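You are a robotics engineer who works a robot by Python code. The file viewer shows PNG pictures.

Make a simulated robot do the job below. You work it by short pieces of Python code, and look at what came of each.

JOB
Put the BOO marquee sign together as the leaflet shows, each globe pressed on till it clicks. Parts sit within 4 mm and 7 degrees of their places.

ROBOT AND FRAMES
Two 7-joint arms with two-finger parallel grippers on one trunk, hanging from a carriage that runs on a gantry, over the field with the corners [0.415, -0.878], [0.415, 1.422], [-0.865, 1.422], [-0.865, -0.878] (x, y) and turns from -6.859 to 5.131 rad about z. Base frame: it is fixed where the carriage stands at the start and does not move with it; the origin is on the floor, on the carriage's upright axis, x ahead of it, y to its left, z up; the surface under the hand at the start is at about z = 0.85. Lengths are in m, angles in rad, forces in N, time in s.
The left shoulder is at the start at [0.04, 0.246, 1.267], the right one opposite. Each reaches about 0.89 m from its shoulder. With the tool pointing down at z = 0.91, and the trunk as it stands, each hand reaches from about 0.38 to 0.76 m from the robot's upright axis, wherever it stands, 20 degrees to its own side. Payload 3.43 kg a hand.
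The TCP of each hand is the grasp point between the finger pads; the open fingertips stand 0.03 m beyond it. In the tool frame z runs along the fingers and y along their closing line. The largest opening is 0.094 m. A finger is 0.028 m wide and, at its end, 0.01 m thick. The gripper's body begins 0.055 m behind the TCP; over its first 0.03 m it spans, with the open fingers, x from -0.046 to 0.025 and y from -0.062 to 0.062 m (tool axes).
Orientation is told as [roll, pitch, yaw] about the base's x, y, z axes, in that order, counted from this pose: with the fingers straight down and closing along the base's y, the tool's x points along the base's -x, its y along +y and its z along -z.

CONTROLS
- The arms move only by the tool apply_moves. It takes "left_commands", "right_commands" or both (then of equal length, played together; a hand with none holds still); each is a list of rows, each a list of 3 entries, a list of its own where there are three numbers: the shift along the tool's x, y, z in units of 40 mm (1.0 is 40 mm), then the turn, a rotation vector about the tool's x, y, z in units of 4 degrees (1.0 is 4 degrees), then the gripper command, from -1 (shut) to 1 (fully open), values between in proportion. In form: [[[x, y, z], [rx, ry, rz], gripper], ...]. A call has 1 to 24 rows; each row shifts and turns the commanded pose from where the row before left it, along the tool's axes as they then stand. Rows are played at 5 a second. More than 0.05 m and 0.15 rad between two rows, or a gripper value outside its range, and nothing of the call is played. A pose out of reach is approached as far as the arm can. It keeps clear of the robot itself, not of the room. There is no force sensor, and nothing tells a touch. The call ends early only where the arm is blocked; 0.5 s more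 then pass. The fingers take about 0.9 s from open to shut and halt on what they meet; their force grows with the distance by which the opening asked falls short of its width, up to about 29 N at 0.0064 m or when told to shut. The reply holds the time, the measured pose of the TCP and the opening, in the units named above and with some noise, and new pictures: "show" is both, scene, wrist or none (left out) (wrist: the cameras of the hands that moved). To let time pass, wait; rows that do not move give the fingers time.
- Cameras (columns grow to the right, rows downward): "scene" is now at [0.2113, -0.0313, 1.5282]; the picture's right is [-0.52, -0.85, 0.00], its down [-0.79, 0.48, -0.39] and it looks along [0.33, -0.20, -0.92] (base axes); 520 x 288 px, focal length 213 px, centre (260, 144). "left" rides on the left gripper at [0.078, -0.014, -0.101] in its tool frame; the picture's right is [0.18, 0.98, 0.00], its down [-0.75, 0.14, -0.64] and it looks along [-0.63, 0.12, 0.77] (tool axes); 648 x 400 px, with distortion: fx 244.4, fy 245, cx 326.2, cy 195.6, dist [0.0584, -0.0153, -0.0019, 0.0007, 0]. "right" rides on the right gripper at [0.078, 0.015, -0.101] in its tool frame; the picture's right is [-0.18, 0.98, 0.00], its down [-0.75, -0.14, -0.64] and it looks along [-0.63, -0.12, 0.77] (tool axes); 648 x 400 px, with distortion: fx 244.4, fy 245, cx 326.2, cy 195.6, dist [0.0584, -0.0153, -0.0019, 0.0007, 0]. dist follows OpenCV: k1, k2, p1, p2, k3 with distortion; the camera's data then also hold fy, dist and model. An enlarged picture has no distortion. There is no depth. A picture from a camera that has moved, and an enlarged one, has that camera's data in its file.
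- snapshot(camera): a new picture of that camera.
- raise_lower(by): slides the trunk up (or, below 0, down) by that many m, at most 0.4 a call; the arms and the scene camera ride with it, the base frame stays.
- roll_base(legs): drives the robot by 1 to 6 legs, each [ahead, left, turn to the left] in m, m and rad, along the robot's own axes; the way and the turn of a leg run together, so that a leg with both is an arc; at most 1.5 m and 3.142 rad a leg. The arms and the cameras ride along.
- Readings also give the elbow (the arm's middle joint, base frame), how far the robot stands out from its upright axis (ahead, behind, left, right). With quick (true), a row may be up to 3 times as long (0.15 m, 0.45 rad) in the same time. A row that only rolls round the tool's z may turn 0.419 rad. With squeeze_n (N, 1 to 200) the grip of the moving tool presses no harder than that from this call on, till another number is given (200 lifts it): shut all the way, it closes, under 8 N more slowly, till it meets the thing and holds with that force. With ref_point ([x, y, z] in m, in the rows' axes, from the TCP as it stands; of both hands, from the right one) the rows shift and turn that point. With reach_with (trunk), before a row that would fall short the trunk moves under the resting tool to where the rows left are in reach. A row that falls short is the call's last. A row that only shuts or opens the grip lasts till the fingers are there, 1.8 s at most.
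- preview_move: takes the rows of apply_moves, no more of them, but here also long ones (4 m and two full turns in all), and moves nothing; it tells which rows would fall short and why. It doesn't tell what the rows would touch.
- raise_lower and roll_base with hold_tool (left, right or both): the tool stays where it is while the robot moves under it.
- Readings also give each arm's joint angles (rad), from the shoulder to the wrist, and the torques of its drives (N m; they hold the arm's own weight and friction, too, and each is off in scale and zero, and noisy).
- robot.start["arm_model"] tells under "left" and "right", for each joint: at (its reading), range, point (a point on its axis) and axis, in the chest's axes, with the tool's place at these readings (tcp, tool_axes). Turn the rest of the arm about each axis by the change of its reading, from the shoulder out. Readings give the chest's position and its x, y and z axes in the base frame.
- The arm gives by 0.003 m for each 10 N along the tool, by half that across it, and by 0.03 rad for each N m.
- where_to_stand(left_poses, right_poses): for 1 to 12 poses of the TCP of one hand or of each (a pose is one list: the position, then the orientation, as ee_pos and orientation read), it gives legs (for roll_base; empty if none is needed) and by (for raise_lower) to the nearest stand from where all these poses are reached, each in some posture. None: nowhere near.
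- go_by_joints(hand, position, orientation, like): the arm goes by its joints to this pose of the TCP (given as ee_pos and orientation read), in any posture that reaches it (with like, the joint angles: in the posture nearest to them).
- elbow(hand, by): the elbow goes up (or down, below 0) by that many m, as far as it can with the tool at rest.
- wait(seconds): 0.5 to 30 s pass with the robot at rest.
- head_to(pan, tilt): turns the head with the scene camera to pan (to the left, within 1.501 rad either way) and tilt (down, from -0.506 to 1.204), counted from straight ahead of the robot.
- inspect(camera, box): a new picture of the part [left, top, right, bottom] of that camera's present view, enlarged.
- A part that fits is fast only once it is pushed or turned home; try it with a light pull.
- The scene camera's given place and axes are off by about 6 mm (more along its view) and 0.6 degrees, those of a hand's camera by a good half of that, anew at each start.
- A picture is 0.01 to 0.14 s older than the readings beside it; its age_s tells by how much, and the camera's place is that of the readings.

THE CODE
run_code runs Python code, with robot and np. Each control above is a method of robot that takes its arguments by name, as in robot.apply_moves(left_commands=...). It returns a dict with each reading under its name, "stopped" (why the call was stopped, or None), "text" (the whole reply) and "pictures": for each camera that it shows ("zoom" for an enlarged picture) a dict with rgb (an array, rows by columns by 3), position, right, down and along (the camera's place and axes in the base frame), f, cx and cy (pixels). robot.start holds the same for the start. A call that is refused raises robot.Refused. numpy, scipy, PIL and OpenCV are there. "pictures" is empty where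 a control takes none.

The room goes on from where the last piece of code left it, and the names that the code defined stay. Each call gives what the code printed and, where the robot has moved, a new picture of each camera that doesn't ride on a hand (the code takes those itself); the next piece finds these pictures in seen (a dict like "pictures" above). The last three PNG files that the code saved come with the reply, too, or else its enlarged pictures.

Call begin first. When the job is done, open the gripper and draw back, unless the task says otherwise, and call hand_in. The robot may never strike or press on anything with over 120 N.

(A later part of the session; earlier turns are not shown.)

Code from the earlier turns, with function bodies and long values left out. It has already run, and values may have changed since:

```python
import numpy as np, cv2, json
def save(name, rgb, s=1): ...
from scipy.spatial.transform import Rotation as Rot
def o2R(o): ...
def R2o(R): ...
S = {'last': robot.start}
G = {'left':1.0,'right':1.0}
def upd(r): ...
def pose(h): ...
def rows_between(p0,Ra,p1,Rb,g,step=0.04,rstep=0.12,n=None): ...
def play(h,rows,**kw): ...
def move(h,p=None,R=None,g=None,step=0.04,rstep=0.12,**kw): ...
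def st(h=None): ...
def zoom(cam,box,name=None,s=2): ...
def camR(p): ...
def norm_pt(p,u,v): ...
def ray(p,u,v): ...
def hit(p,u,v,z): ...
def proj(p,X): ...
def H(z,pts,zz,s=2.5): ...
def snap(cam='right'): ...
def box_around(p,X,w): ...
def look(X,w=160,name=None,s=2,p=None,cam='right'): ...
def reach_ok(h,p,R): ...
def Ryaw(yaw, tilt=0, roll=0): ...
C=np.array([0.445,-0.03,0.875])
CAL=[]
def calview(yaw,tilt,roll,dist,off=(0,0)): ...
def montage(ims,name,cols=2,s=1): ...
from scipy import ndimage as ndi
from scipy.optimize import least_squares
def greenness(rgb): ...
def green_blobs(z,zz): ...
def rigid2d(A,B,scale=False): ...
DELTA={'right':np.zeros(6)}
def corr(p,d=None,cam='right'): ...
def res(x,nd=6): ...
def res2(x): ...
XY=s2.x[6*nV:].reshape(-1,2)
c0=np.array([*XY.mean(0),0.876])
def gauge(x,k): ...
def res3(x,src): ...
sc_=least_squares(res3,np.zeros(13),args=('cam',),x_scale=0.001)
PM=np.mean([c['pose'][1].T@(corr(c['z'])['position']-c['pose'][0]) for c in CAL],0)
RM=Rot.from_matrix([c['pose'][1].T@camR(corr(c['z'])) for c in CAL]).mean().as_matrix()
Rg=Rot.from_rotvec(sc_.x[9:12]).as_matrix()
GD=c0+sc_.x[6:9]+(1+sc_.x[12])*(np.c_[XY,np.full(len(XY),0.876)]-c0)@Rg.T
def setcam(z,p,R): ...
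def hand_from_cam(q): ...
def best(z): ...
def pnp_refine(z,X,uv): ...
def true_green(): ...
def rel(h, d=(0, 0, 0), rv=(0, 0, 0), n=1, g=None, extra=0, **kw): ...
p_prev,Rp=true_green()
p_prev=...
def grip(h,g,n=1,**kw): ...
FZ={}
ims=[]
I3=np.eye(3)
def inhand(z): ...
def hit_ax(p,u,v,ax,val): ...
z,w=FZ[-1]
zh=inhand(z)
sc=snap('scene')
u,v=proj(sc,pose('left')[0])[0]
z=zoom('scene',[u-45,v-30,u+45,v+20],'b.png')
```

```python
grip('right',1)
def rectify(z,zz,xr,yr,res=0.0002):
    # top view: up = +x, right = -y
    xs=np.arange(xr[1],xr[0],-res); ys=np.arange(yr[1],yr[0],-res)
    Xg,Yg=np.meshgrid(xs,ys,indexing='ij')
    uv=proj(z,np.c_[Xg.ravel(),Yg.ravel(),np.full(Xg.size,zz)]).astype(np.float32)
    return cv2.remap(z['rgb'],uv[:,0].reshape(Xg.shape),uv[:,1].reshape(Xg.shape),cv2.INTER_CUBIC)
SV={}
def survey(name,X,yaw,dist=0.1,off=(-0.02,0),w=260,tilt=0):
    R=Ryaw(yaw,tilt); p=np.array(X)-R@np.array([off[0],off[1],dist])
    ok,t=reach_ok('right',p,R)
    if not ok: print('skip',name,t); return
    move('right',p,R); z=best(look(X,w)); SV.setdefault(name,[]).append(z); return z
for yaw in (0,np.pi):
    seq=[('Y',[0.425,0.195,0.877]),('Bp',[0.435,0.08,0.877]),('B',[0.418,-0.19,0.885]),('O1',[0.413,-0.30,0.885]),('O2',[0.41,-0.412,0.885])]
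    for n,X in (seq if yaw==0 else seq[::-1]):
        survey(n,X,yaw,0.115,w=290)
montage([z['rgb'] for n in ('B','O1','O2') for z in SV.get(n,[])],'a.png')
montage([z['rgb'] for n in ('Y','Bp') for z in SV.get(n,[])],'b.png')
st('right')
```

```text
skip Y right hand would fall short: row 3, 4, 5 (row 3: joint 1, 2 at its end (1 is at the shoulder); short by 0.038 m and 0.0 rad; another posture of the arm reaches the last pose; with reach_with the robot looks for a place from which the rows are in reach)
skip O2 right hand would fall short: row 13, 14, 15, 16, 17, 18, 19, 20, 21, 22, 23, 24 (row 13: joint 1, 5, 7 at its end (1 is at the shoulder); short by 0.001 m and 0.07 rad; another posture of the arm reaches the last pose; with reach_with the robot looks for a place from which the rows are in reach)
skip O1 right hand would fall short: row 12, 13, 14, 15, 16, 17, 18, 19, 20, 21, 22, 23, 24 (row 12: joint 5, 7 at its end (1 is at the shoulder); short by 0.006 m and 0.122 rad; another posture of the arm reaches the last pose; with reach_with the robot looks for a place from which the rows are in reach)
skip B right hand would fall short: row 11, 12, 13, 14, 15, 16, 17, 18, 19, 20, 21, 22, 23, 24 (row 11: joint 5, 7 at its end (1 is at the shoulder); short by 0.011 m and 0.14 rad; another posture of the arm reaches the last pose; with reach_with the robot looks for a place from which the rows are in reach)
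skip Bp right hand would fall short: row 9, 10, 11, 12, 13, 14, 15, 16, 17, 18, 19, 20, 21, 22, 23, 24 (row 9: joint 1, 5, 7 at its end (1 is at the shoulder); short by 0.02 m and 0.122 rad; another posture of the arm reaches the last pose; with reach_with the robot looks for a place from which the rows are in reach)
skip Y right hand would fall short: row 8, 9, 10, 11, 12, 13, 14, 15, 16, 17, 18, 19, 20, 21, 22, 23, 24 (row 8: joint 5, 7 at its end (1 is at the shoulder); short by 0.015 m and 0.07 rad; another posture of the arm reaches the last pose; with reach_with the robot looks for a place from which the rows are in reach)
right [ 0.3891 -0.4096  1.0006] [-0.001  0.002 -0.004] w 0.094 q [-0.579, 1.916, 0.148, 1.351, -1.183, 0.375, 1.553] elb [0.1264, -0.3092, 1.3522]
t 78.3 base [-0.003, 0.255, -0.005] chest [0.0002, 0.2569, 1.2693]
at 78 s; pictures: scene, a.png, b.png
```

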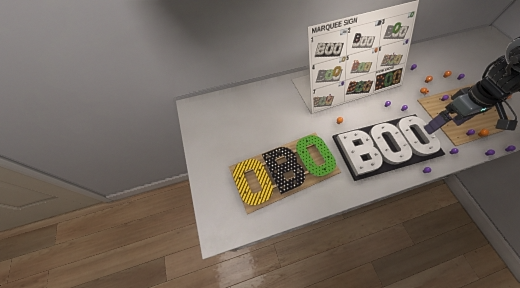

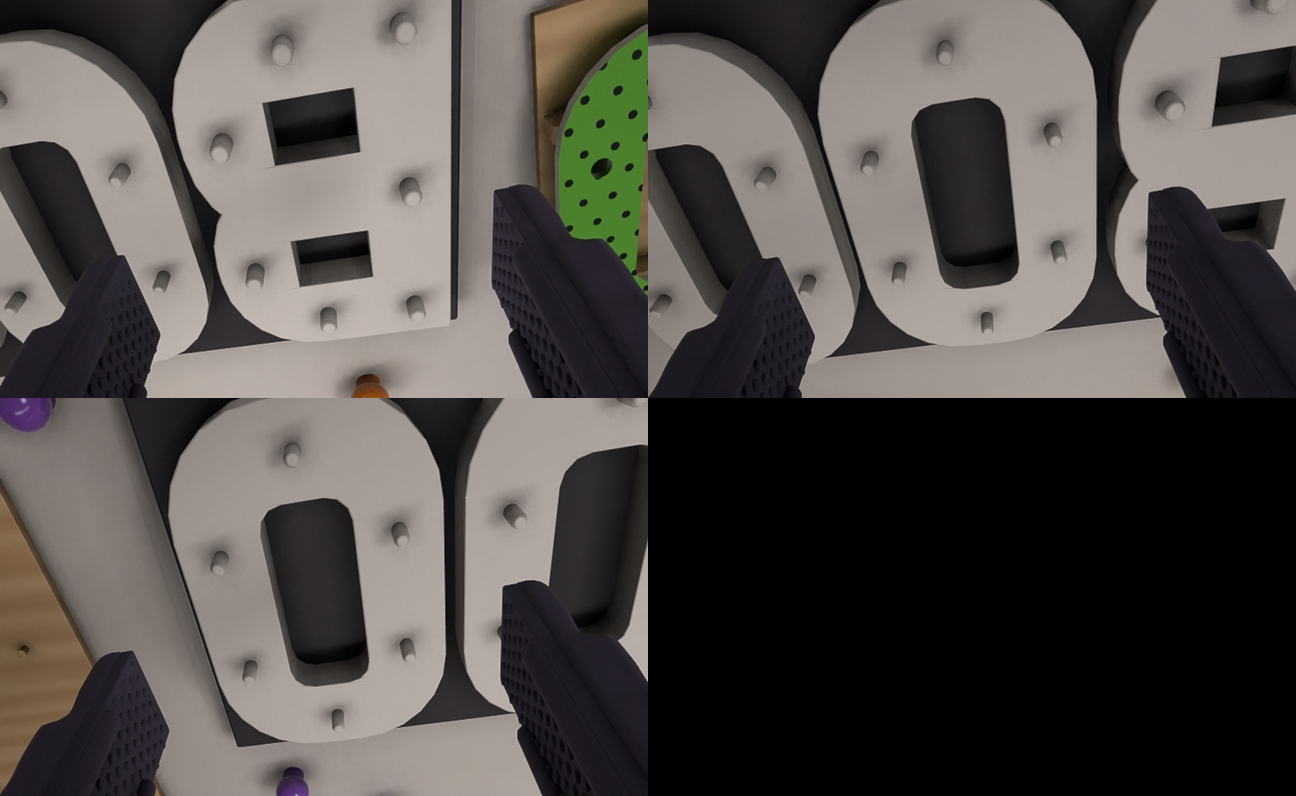

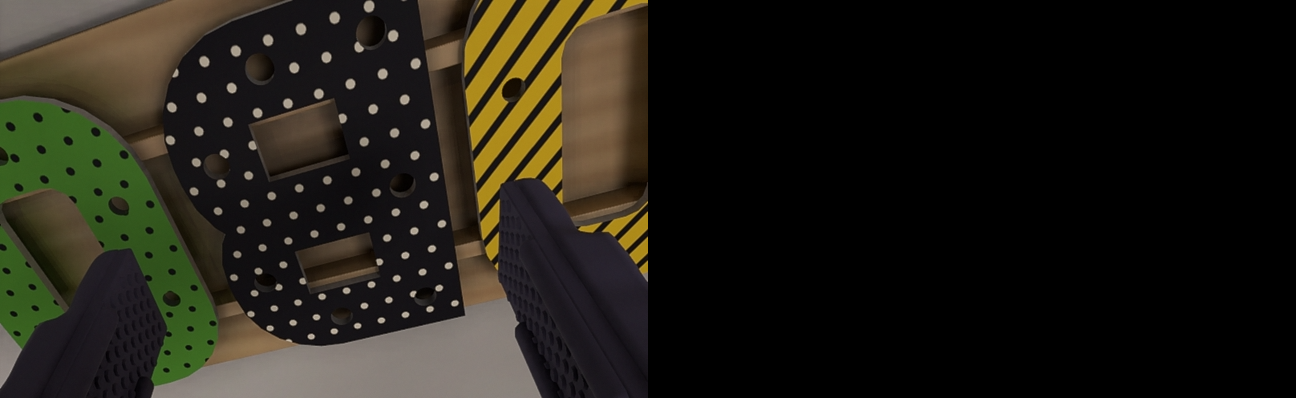

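```python
def yaw_of(R):
    y=np.arctan2(-R[0,1],R[1,1]); return (y+1.0)%(2*np.pi)-1.0
def path_rows(h,p,R,step=0.04,rstep=0.12,n=None):
    p0,Ra=pose(h); p=np.array(p,float); R=np.array(R,float)
    if R.shape==(3,): R=o2R(R)
    dy=yaw_of(R)-yaw_of(Ra)
    if abs(dy)>2.5:
        Rm=Rot.from_rotvec([0,0,dy/2]).as_matrix()@Ra; pm=(p0+p)/2
        return rows_between(p0,Ra,pm,Rm,G[h],step,rstep,n and n//2)+rows_between(pm,Rm,p,R,G[h],step,rstep,n and n//2)
    return rows_between(p0,Ra,p,R,G[h],step,rstep,n)
def move(h,p=None,R=None,g=None,step=0.04,rstep=0.14,**kw):
    p0,Ra=pose(h)
    if g is not None: G[h]=g
    r=play(h,path_rows(h,p0 if p is None else p,Ra if R is None else R,step,rstep),**kw)
    return r
def play(h,rows,**kw):
    r=None
    for i in range(0,len(rows),24):
        r=upd(robot.apply_moves(**{h+'_commands':rows[i:i+24]},**kw))
        bad=[l for l in r['text'].split('\n') if 'out of reach' in l or 'blocked' in l]
        if bad: print('WARN',bad)
        if r.get('stopped') or bad: S['bad']=True; break
    return r
def reach_ok(h,p,R):
    rows=path_rows(h,p,R,0.04,0.14)
    if len(rows)>24: rows=path_rows(h,p,R,n=24)
    t=robot.preview_move(**{h+'_commands':rows})['text']
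    return t.startswith('every row is in reach'),t
seq=[('O2',[0.41,-0.412,0.885]),('O1',[0.413,-0.30,0.885]),('B',[0.418,-0.19,0.885]),('Bp',[0.435,0.08,0.877])]
for n,X in seq: survey(n,X,np.pi,0.115,w=290)
for n,X in seq[::-1]: survey(n,X,np.pi/2,0.115,w=290)
montage([z['rgb'] for n in ('B','O1','O2') for z in SV.get(n,[])[1:]],'a.png')
montage([z['rgb'] for n in ('Y','Bp') for z in SV.get(n,[])[1:]],'b.png')
st('right')
```

```text
right [ 0.4108 -0.4326  1.0031] [0.002 0.001 1.573] w 0.094 q [-0.759, 2.0, 0.222, 1.192, -1.129, 0.496, -0.058] elb [0.1635, -0.2966, 1.3536]
t 94.2 base [-0.003, 0.255, -0.005] chest [-0.0003, 0.2558, 1.2671]
at 94 s; pictures: scene, a.png, b.png
```

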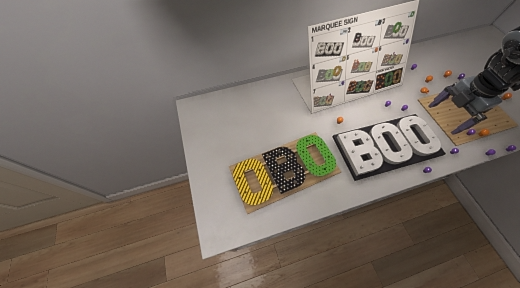

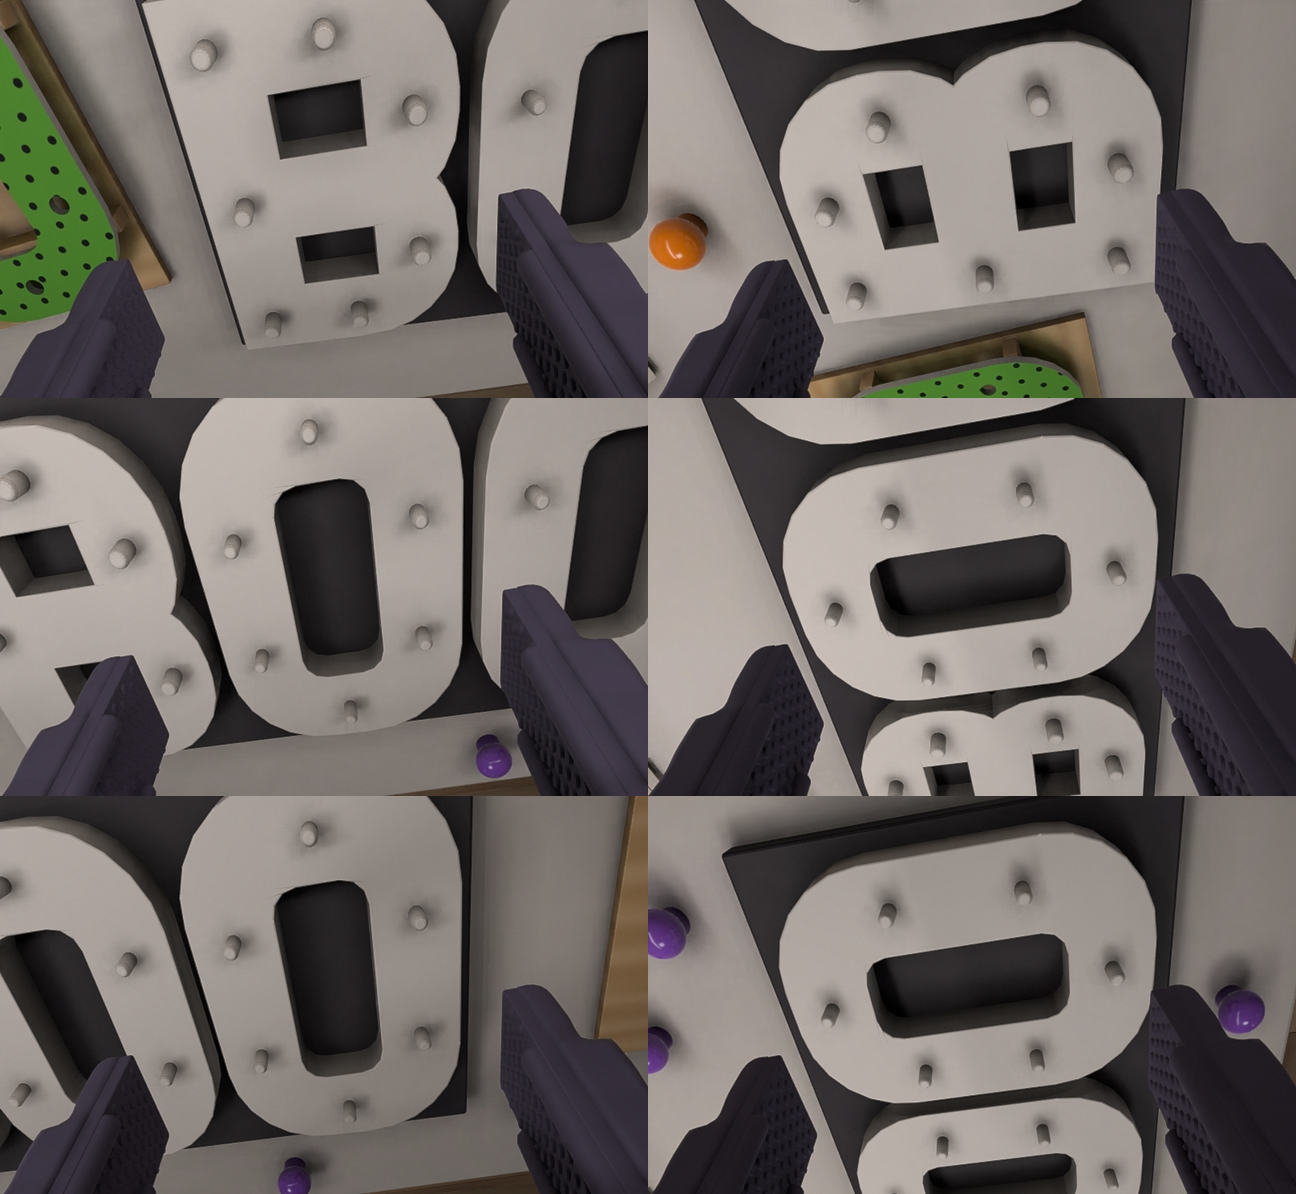

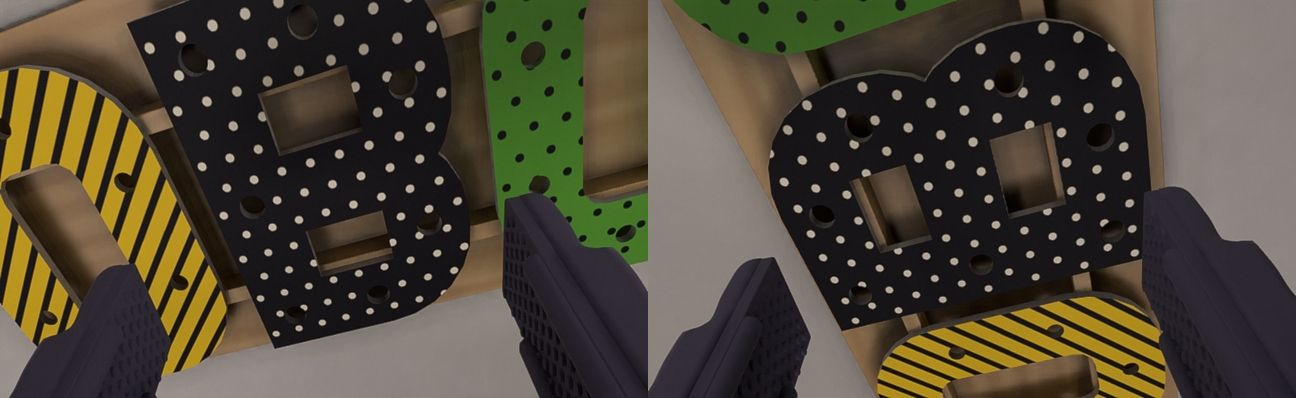

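```python
def tri(obsl):
    A=np.zeros((3,3));b=np.zeros(3);L=[]
    for p,u,v in obsl:
        o,d=ray(p,u,v); M=I3-np.outer(d,d); A+=M;b+=M@o;L.append((o,M))
    X=np.linalg.solve(A,b); return X,max(np.linalg.norm(M@(X-o)) for o,M in L)
a,b,c=SV['B']
for pa,pb,pc in [((262,102),(379,272),(1072,142)),((354,88),(305,283),(1076,222)),((360,151),(296,237),(1018,231)),((276,166),(375,226),(1010,150)),((291,241),(367,145),(922,165)),((373,276),(268,95),(885,249))]:
    X,e=tri([(a,*pa),(b,*pb),(c,pc[0]-648,pc[1])]); print('corner',X*1000,round(e*1000,2))
for pa,pb,pc in [((283,57),(360,319),(1123,173)),((405,32),(272,330),(1122,265)),((221,153),(422,256),(1039,105)),((413,197),(243,217),(985,284)),((254,280),(417,114),(877,133)),((329,325),(323,39),(824,217)),((417,313),(203,59),(855,301))]:
    X,e=tri([(a,*pa),(b,*pb),(c,pc[0]-648,pc[1])]); print('peg',X*1000,round(e*1000,2))
```

```text
corner [ 377.5527 -206.38    885.0648] 1.62
corner [ 378.5408 -172.5486  885.5936] 1.44
corner [ 402.3365 -173.2356  885.5855] 1.47
corner [ 401.3491 -207.2558  885.8183] 1.44
corner [ 435.6392 -208.1185  885.5249] 1.55
corner [ 460.2976 -175.0177  885.2959] 1.48
peg [ 361.3826 -194.9629  896.2345] 1.44
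peg [ 361.8995 -153.8627  894.9882] 1.18
peg [ 389.1453 -224.7979  895.8474] 1.47
peg [ 420.0945 -155.5693  895.3501] 1.4
peg [ 446.7026 -226.4928  895.3182] 1.69
peg [ 476.6006 -198.412   895.7827] 1.04
peg [ 477.8715 -157.5479  894.993 ] 1.44
at 94 s; pictures: none, as the robot has not moved
```

```python
for pa,pb,pc in [((262,102),(379,272),(1072,142)),((354,88),(305,283),(1076,222)),((373,276),(268,95),(885,249))]:
    print(hit(a,*pa,0.8855)*1000,hit(b,*pb,0.8855)*1000,hit(c,pc[0]-648,pc[1],0.8855)*1000)
def grid(im,xr,yr,res,stepm=0.01,col=(255,0,0)):
    im=im.copy()
    for x in np.arange(np.ceil(xr[0]/stepm)*stepm,xr[1],stepm):
        r=int(round((xr[1]-x)/res)); cv2.line(im,(0,r),(8,r),col,1); cv2.putText(im,'%d'%round(x*1000),(10,r+4),0,0.35,col,1)
    for y in np.arange(np.ceil(yr[0]/stepm)*stepm,yr[1],stepm):
        c_=int(round((yr[1]-y)/res)); cv2.line(im,(c_,0),(c_,8),col,1); cv2.putText(im,'%d'%round(y*1000),(c_-14,20),0,0.35,col,1)
    return im
xr=(0.33,0.51); yr=(-0.255,-0.125)
ims=[grid(rectify(z,0.8855,xr,yr,0.00025),xr,yr,0.00025) for z in SV['B']]
montage(ims,'a.png',cols=3)
xr=(0.35,0.53); yr=(0.015,0.145)
ims=[grid(rectify(z,0.8768,xr,yr,0.00025),xr,yr,0.00025) for z in SV['Bp']]
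montage(ims,'b.png',cols=3)
```

```text
[ 377.2204 -206.0635  885.5   ] [ 378.7828 -207.764   885.5   ] [ 377.0457 -205.2047  885.5   ]
[ 378.8259 -171.8962  885.5   ] [ 379.3009 -173.86    885.5   ] [ 377.7386 -171.6691  885.5   ]
[ 460.3214 -174.3511  885.5   ] [ 460.8911 -176.4471  885.5   ] [ 459.7242 -174.3151  885.5   ]
at 94 s; pictures: a.png, b.png
```

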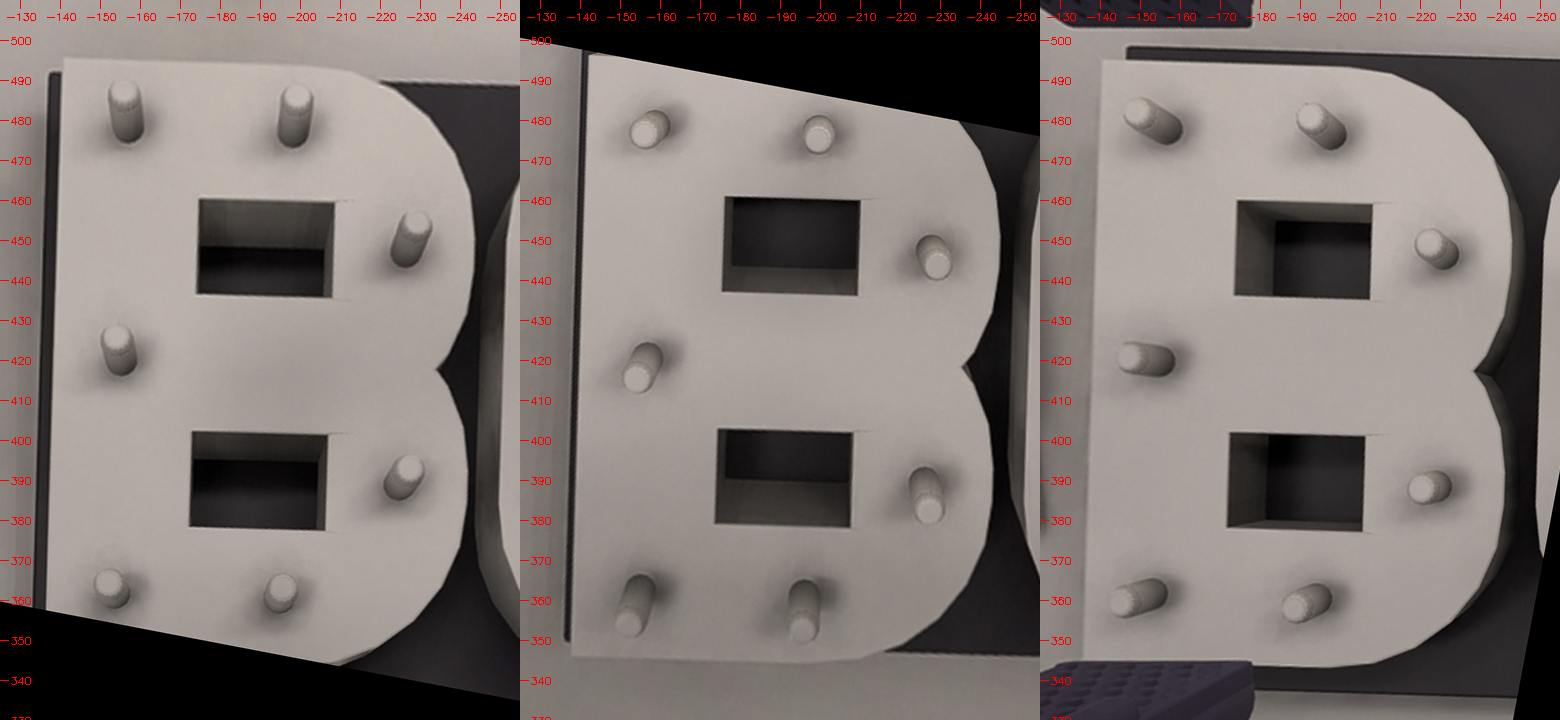

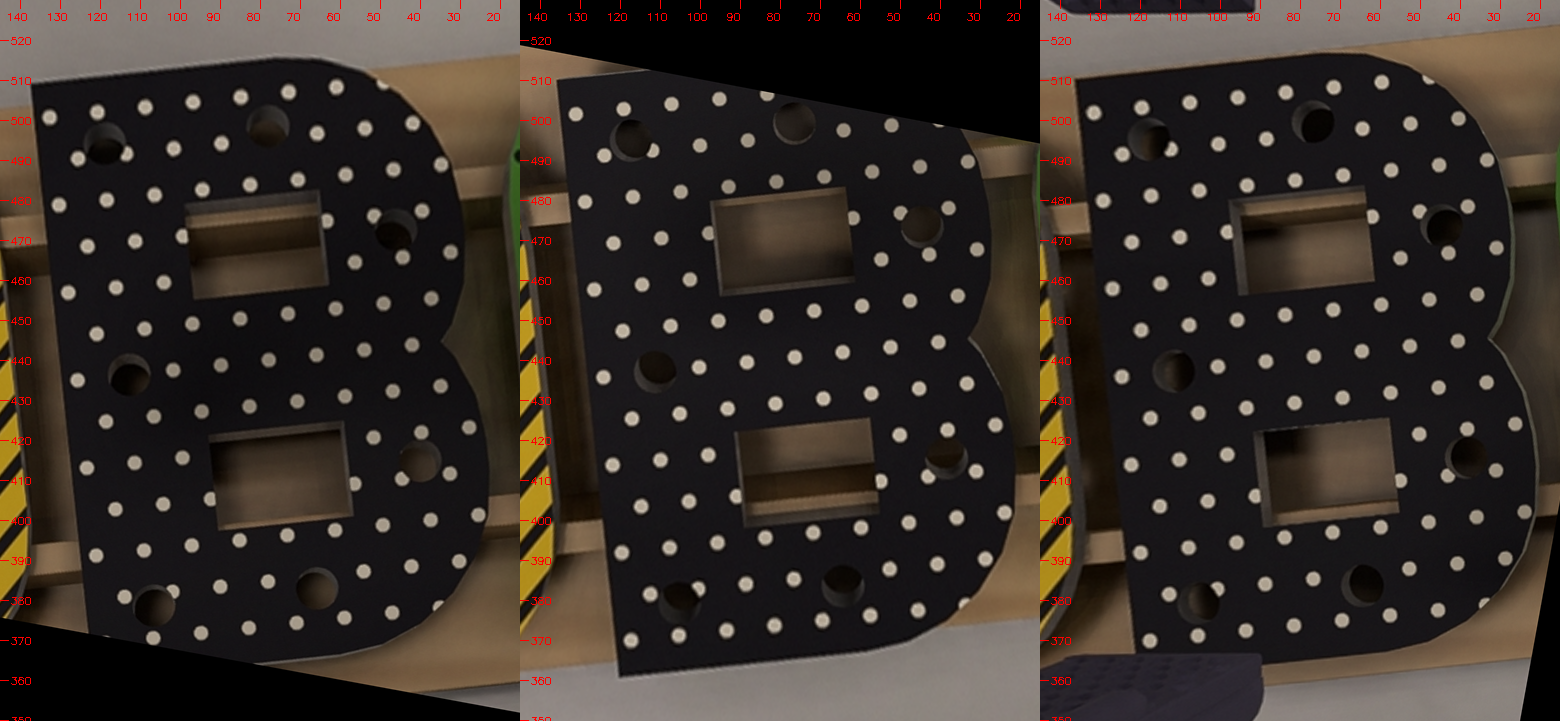

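```python
xr=(0.325,0.505); yr=(-0.37,-0.24)
montage([grid(rectify(z,0.8855,xr,yr,0.00025),xr,yr,0.00025) for z in SV['O1']],'a.png',cols=3)
yr=(-0.48,-0.35)
montage([grid(rectify(z,0.8855,xr,yr,0.00025),xr,yr,0.00025) for z in SV['O2']],'b.png',cols=3)
xr=(0.36,0.54); yr=(-0.105,0.025)
montage([grid(rectify(corr(CAL[k]['z']),0.8768,xr,yr,0.00025),xr,yr,0.00025) for k in (13,4,8)],'c.png',cols=3)
```

```text
at 94 s; pictures: a.png, b.png, c.png
```

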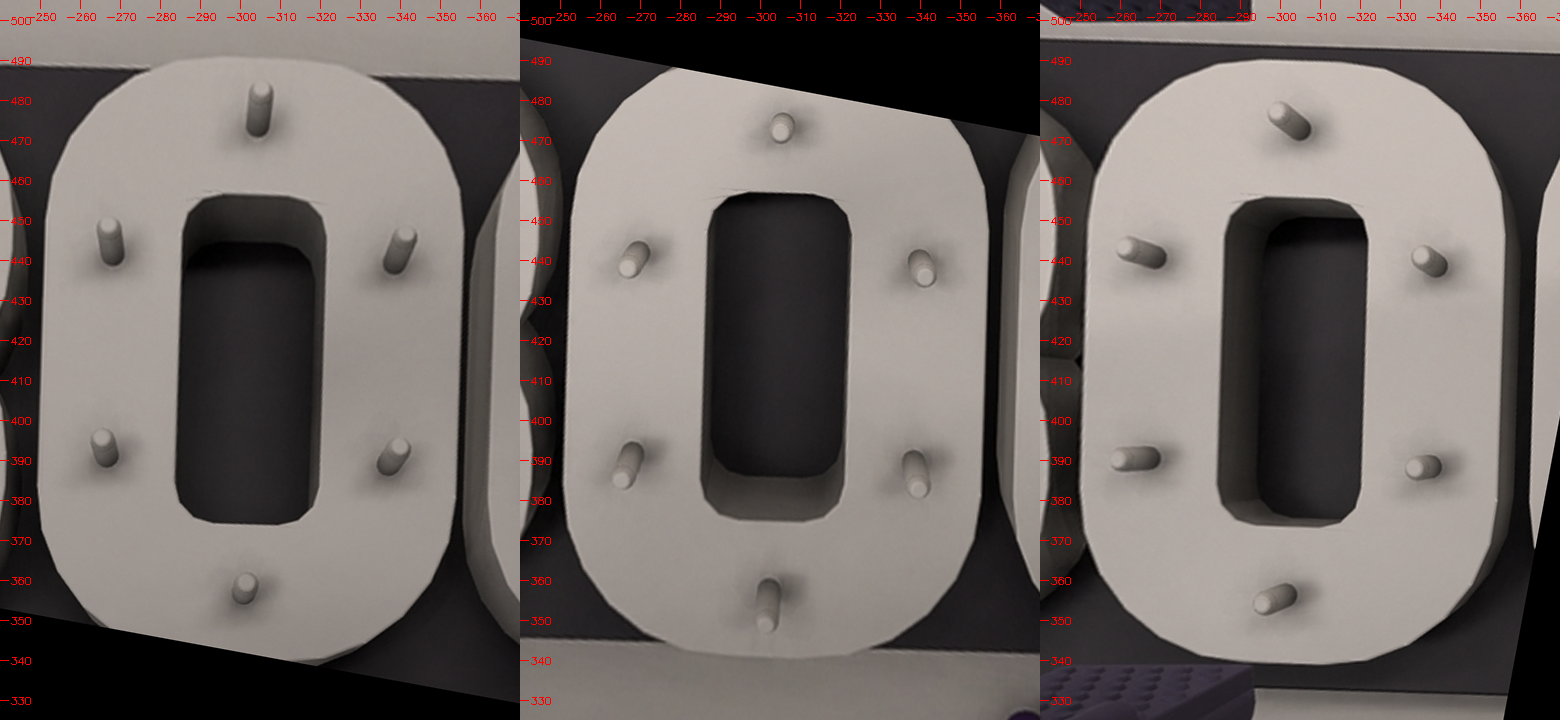

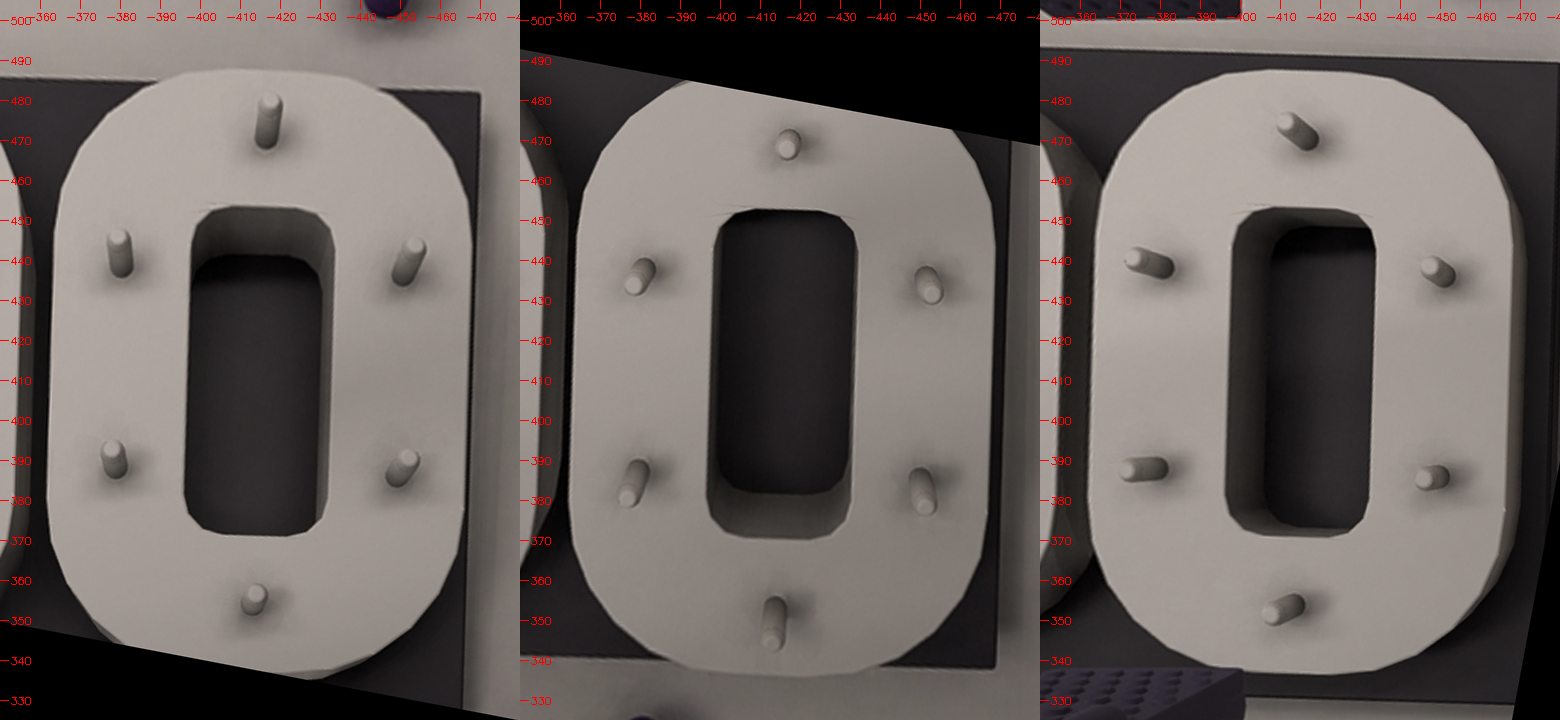

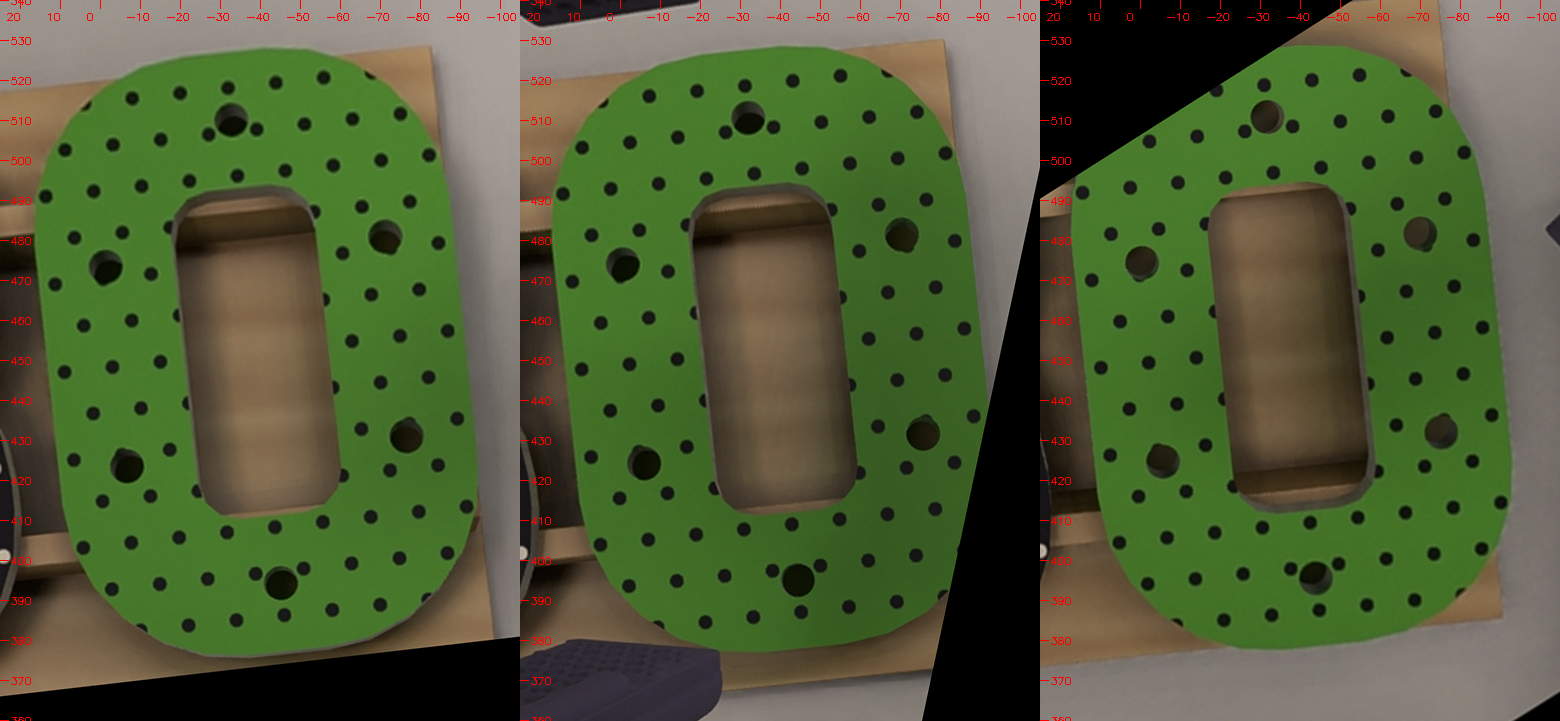

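```python
def seg(p0,p1,n,step=3.):
    p0,p1=np.array(p0,float),np.array(p1,float); k=max(2,int(np.linalg.norm(p1-p0)/step)+1)
    return [(*(p0+(p1-p0)*t),*n) for t in np.linspace(0,1,k)]
def O_edges():
    E=[]
    for s in (1,-1):
        E+=seg((-29,18*s),(29,18*s),(0,-s))+seg((41*s,-6),(41*s,6),(-s,0),1.5)+seg((-29,52*s),(29,52*s),(0,s))+seg((75*s,-6),(75*s,6),(s,0),1.5)
    return np.array(E)
def B_edges():
    E=[]
    for s in (1,-1):
        E+=seg((17*s,-13),(17*s,15),(s,0),2)+seg((41*s,-13),(41*s,15),(-s,0),2)+seg((20*s,18),(38*s,18),(0,-1),2)+seg((20*s,-16),(38*s,-16),(0,1),2)+seg((75*s,-10),(75*s,49),(s,0))
    E+=seg((-72,52),(72,52),(0,1))
    return np.array(E)
EO,EB=O_edges(),B_edges()
def shiftE(E,dv): E=E.copy(); E[:,1]+=dv; return E
ESIGN={'B':shiftE(EB,112),'O1':EO,'O2':shiftE(EO,-112)}
def T_of(x,y,z,yaw): return (np.array([x,y,z],float),Rot.from_rotvec([0,0,yaw]).as_matrix())
def T_app(T,P): return T[0]+np.asarray(P)@T[1].T
def T_upd(T,d): return (T[0]+d[:3],Rot.from_rotvec(d[3:6]).as_matrix()@T[1])
def E3(E): return np.c_[E[:,:2]/1000,np.zeros(len(E))],np.c_[E[:,2:4],np.zeros(len(E))]
def sample(img,uv):
    return ndi.map_coordinates(img,[uv[:,1],uv[:,0]],order=1,mode='constant',cval=np.nan)
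def find_edges(z,ch,E,T,rng=0.003,minc=12):
    P,N=E3(E); Pw=T_app(T,P); Nw=N@T[1].T
    ts=np.arange(-rng,rng+1e-9,0.00005)
    uv=proj(z,(Pw[:,None]+ts[None,:,None]*Nw[:,None]).reshape(-1,3))
    prof=sample(ch,uv).reshape(len(P),-1); ok=~np.isnan(prof).any(1); prof=np.nan_to_num(prof)
    g=-ndi.gaussian_filter1d(prof,4,axis=1,order=1,mode='nearest')*20  # per mm
    out=[]
    for i in np.nonzero(ok)[0]:
        gi=g[i]; m=gi.max()
        if m<minc: continue
        pk=[j for j in range(1,len(gi)-1) if gi[j]>=gi[j-1] and gi[j]>gi[j+1] and gi[j]>0.5*m]
        if not pk: continue
        out.append((i,*uv.reshape(len(P),-1,2)[i,pk[0]]))
    return np.array(out).reshape(-1,3)
def edge_res(z,E,T,ob):
    P,N=E3(E[ob[:,0].astype(int)]); Pw=T_app(T,P); Nw=N@T[1].T; nz=T[1][:,2]
    d=np.c_[(ob[:,1]-z['cx'])/z['f'],(ob[:,2]-z['cy'])/z['f'],np.ones(len(ob))]@camR(z).T
    X=z['position']+d*((T[0]-z['position'])@nz/(d@nz))[:,None]
    return ((X-Pw)*Nw).sum(1)*1000
def gray(rgb): return rgb.astype(float).mean(2)
def edge_fit(z,E,T,chf=gray,dof=(0,1,5),rngs=(0.003,0.0015,0.001),minc=12,show=None):
    ch=chf(z['rgb'])
    for rng in rngs:
        ob=find_edges(z,ch,E,T,rng,minc)
        def f(x):
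            d=np.zeros(6); d[list(dof)]=x; return edge_res(z,E,T_upd(T,d),ob)
        s=least_squares(f,np.zeros(len(dof)),loss='cauchy',f_scale=0.25*rng/0.001,x_scale=0.001)
        d=np.zeros(6); d[list(dof)]=s.x; T=T_upd(T,d)
    if show is not None:
        im=cv2.resize(z['rgb'],None,fx=2,fy=2,interpolation=cv2.INTER_CUBIC)
        for u,v in proj(z,T_app(T,E3(E)[0])): cv2.circle(im,(int(round(2*u+.5)),int(round(2*v+.5))),1,(255,0,0),-1)
        show.append(im)
    return T,(int((abs(s.fun)<0.3).sum()),len(E),round(float(np.median(abs(s.fun))),3))
def Tstr(T): return '%s rpy(deg) %s'%(np.round(T[0]*1000,2),np.round(np.degrees(Rot.from_matrix(T[1]).as_euler('xyz')),2))
TS=T_of(0.4155,-0.3032,0.8855,np.radians(-1.6))
EALL=np.vstack(list(ESIGN.values()))
L=[];sh=[]
for n in ESIGN:
    for z in SV[n]:
        T,q=edge_fit(z,EALL,TS,dof=(0,1,2,5),show=sh); print(n,Tstr(T),q); L.append(T)
montage(sh[:4],'a.png',s=0.6)
```

```text
B [ 415.45 -302.31  886.23] rpy(deg) [ 0.    0.   -1.63] (182, 421, 0.065)
B [ 416.32 -303.82  885.9 ] rpy(deg) [ 0.    0.   -1.76] (174, 421, 0.096)
B [ 415.09 -301.95  885.62] rpy(deg) [ 0.    0.   -1.82] (162, 421, 0.1)
O1 [ 414.74 -302.5   886.6 ] rpy(deg) [ 0.    0.   -1.73] (208, 421, 0.049)
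O1 [ 416.12 -304.    886.07] rpy(deg) [ 0.    0.   -1.71] (195, 421, 0.103)
O1 [ 414.54 -303.39  886.26] rpy(deg) [ 0.    0.   -1.71] (199, 421, 0.046)
O2 [ 415.22 -302.69  886.51] rpy(deg) [ 0.    0.   -1.73] (158, 421, 0.046)
O2 [ 415.46 -303.55  886.86] rpy(deg) [ 0.    0.   -1.68] (168, 421, 0.051)
O2 [ 415.31 -303.43  886.41] rpy(deg) [ 0.    0.   -1.69] (179, 421, 0.052)
at 94 s; pictures: a.png
```

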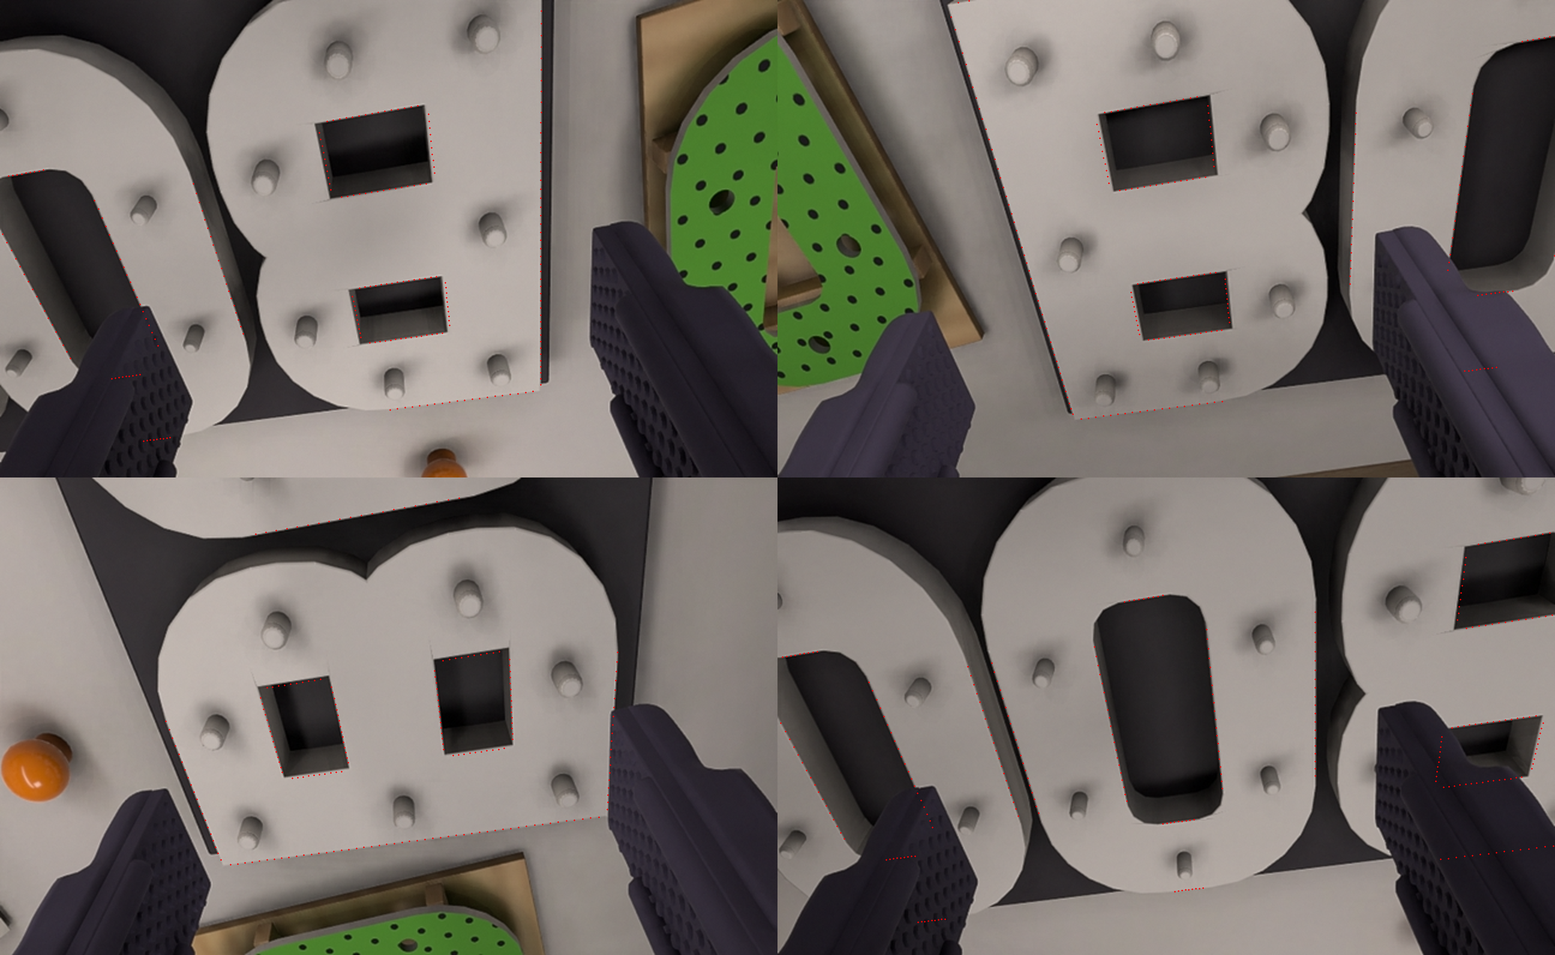

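```python
from collections import defaultdict
acc=defaultdict(list);k=0
for n in ESIGN:
    for z in SV[n]:
        T=L[k];k+=1; ob=find_edges(z,gray(z['rgb']),EALL,T,0.002); r_=edge_res(z,EALL,T,ob)
        for i,e in zip(ob[:,0].astype(int),r_):
            u,v,nu,nv=EALL[i]
            key=('v',v,nv) if nu==0 else ('u',u,nu,round(v/112))
            acc[key].append(e)
for k_ in sorted(acc): print(k_,len(acc[k_]),round(np.median(acc[k_]),2))
```

```text
('u', np.float64(-75.0), np.float64(-1.0), -1) 18 0.02
('u', np.float64(-75.0), np.float64(-1.0), 0) 27 0.05
('u', np.float64(-75.0), np.float64(-1.0), 1) 51 0.05
('u', np.float64(-41.0), np.float64(1.0), -1) 38 0.05
('u', np.float64(-41.0), np.float64(1.0), 0) 56 0.0
('u', np.float64(-41.0), np.float64(1.0), 1) 72 0.05
('u', np.float64(-17.0), np.float64(-1.0), 1) 88 0.05
('u', np.float64(17.0), np.float64(1.0), 1) 86 0.05
('u', np.float64(41.0), np.float64(-1.0), -1) 33 0.05
('u', np.float64(41.0), np.float64(-1.0), 0) 46 0.05
('u', np.float64(41.0), np.float64(-1.0), 1) 67 0.05
('u', np.float64(75.0), np.float64(1.0), -1) 19 0.05
('u', np.float64(75.0), np.float64(1.0), 0) 19 0.05
('u', np.float64(75.0), np.float64(1.0), 1) 44 -0.0
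('v', np.float64(-164.0), np.float64(-1.0)) 60 -0.0
('v', np.float64(-130.0), np.float64(1.0)) 76 0.0
('v', np.float64(-94.0), np.float64(-1.0)) 93 0.05
('v', np.float64(-60.0), np.float64(1.0)) 120 0.05
('v', np.float64(-52.0), np.float64(-1.0)) 120 0.05
('v', np.float64(-18.0), np.float64(1.0)) 125 0.05
('v', np.float64(18.0), np.float64(-1.0)) 120 0.0
('v', np.float64(52.0), np.float64(1.0)) 120 0.1
('v', np.float64(96.0), np.float64(1.0)) 101 -0.9
('v', np.float64(130.0), np.float64(-1.0)) 83 0.95
('v', np.float64(164.0), np.float64(1.0)) 150 0.05
at 94 s; pictures: none, as the robot has not moved
```

```python
def B_edges():
    E=[]
    for s in (1,-1):
        E+=seg((17*s,-14),(17*s,14),(s,0),2)+seg((41*s,-14),(41*s,14),(-s,0),2)+seg((20*s,17),(38*s,17),(0,-1),2)+seg((20*s,-17),(38*s,-17),(0,1),2)+seg((75*s,-10),(75*s,49),(s,0))
    E+=seg((-72,52),(72,52),(0,1))
    return np.array(E)
EB=B_edges(); ESIGN['B']=shiftE(EB,112); EALL=np.vstack(list(ESIGN.values()))
TS=T_of(0.4154,-0.3031,0.8862,np.radians(-1.71))
def chB(rgb): return -np.minimum(gray(rgb),48)*4
def chG(rgb): return np.minimum(greenness(rgb),45)*3
def white_blobs(z,T,thr=0.5):
    g=cv2.GaussianBlur(z['rgb'].astype(float)[...,2],(0,0),0.7)
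    loc=ndi.maximum_filter(g,15); m=g>np.maximum(0.5*(loc+25),55)
    return blobs_on(z,m,T)
def blobs_on(z,m,T):
    lab,n=ndi.label(m); out=[]; nz=T[1][:,2]
    def hp(u,v):
        o,d=ray(z,u,v); return T[1].T@(o+d*((T[0]-o)@nz)/(d@nz)-T[0])
    for i,sl in enumerate(ndi.find_objects(lab)):
        if sl[0].start==0 or sl[1].start==0 or sl[0].stop==m.shape[0] or sl[1].stop==m.shape[1]: continue
        mm=(lab[sl]==i+1); a=mm.sum()
        if a<10 or a>6000: continue
        ys,xs=np.nonzero(mm); u=xs.mean()+sl[1].start; v=ys.mean()+sl[0].start
        P=hp(u,v); J=np.linalg.norm(np.cross(hp(u+1,v)-P,hp(u,v+1)-P))
        out.append((u,v,2*np.sqrt(a*J/np.pi),*P[:2]))
    return np.array(out).reshape(-1,5)
def dark_on_green(z,T):
    g=cv2.GaussianBlur(greenness(z['rgb']),(0,0),0.7)
    loc=ndi.maximum_filter(ndi.median_filter(g,5),41)
    return blobs_on(z,~(g>0.5*np.maximum(loc,25)),T)
sh=[];allb=[];LB=[]
for z in SV['Bp']:
    T,q=edge_fit(z,EB,T_of(0.4405,0.0762,0.8768,np.radians(6)),chB,dof=(0,1,2,5),show=sh); print(Tstr(T),q); LB.append(T)
    b=white_blobs(z,T); b=b[(b[:,2]>0.003)&(b[:,2]<0.0042)]; allb.append(b)
    print(len(b),np.median(b[:,2]))
b=allb[2]; print(np.round(b[np.lexsort((b[:,4],np.round(b[:,3]/0.0111)))][:25,3:]*1000,2).tolist())
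allg=[];LG=[]
for k in (13,4,8):
    z=corr(CAL[k]['z'])
    T,q=edge_fit(z,EO,T_of(0.453,-0.0385,0.8768,np.radians(6)),chG,dof=(0,1,2,5),show=sh); print(Tstr(T),q); LG.append(T)
    b=dark_on_green(z,T); print(np.round(b[b[:,2]>0.007][:,2:]*1000,2).tolist()); b=b[(b[:,2]>0.003)&(b[:,2]<0.0038)]; allg.append(b)
b=allg[0]; print(np.round(b[np.lexsort((b[:,4],np.round(b[:,3]/0.0111)))][:25,3:]*1000,2).tolist())
montage(sh,'a.png',cols=3,s=0.4)
```

```text
[440.13  77.86 876.52] rpy(deg) [0.   0.   6.05] (132, 189, 0.141)
95 0.003485945214143221
[440.87  76.47 876.65] rpy(deg) [0.   0.   6.03] (144, 189, 0.151)
89 0.0035090265275906835
[440.94  76.32 877.37] rpy(deg) [0.   0.   6.07] (125, 189, 0.166)
94 0.003511381500903234
[[-66.18, -24.04], [-66.17, -12.01], [-66.13, 0.02], [-66.14, 12.1], [-66.19, 24.11], [-66.13, 36.18], [-66.14, 48.21], [-55.13, -42.08], [-55.16, -30.04], [-55.13, -18.03], [-55.08, 6.09], [-55.16, 18.11], [-54.91, 29.79], [-55.2, 42.22], [-44.06, -48.1], [-44.06, -36.06], [-44.07, -24.06], [-44.09, -11.98], [-44.1, 0.04], [-44.06, 12.08], [-44.07, 24.15], [-44.04, 36.18], [-44.06, 48.22], [-33.0, -42.08], [-33.13, -29.92]]
[451.66 -39.02 878.01] rpy(deg) [0.  0.  6.1] (106, 116, 0.147)
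[[8.1, -57.92, -0.06], [8.27, -24.82, -35.13], [8.27, -24.84, 35.03], [8.2, 24.93, -35.13], [8.19, 24.9, 34.99], [8.09, 58.0, -0.03]]
[452.65 -38.14 877.39] rpy(deg) [0.   0.   6.11] (107, 116, 0.052)
[[8.27, -24.9, -35.09], [8.23, 24.74, -35.13], [8.28, -57.96, -0.08], [8.21, 57.98, -0.13], [8.34, -24.83, 35.02], [8.32, 24.9, 34.95]]
[453.18 -37.8  876.7 ] rpy(deg) [0.   0.   6.03] (103, 116, 0.095)
[[8.32, 58.03, -0.05], [8.36, 24.97, 35.03], [8.36, 24.95, -35.04], [8.3, -24.83, 35.02], [8.39, -24.86, -35.08], [8.13, -57.99, 0.05]]
[[-65.89, -24.02], [-65.94, -12.09], [-65.91, -0.06], [-65.93, 11.96], [-65.98, 23.94], [-54.9, -42.08], [-54.87, -30.05], [-54.87, -18.04], [-54.89, -6.08], [-54.94, 5.92], [-54.93, 17.93], [-54.95, 29.95], [-54.97, 41.93], [-43.84, -36.07], [-43.9, -23.97], [-43.92, -12.03], [-43.87, -0.08], [-43.89, 11.88], [-43.92, 23.9], [-43.98, 35.96], [-43.91, 47.94], [-32.91, -42.07], [-32.89, -30.07], [-32.96, 29.96], [-32.95, 41.94]]
at 94 s; pictures: a.png
```

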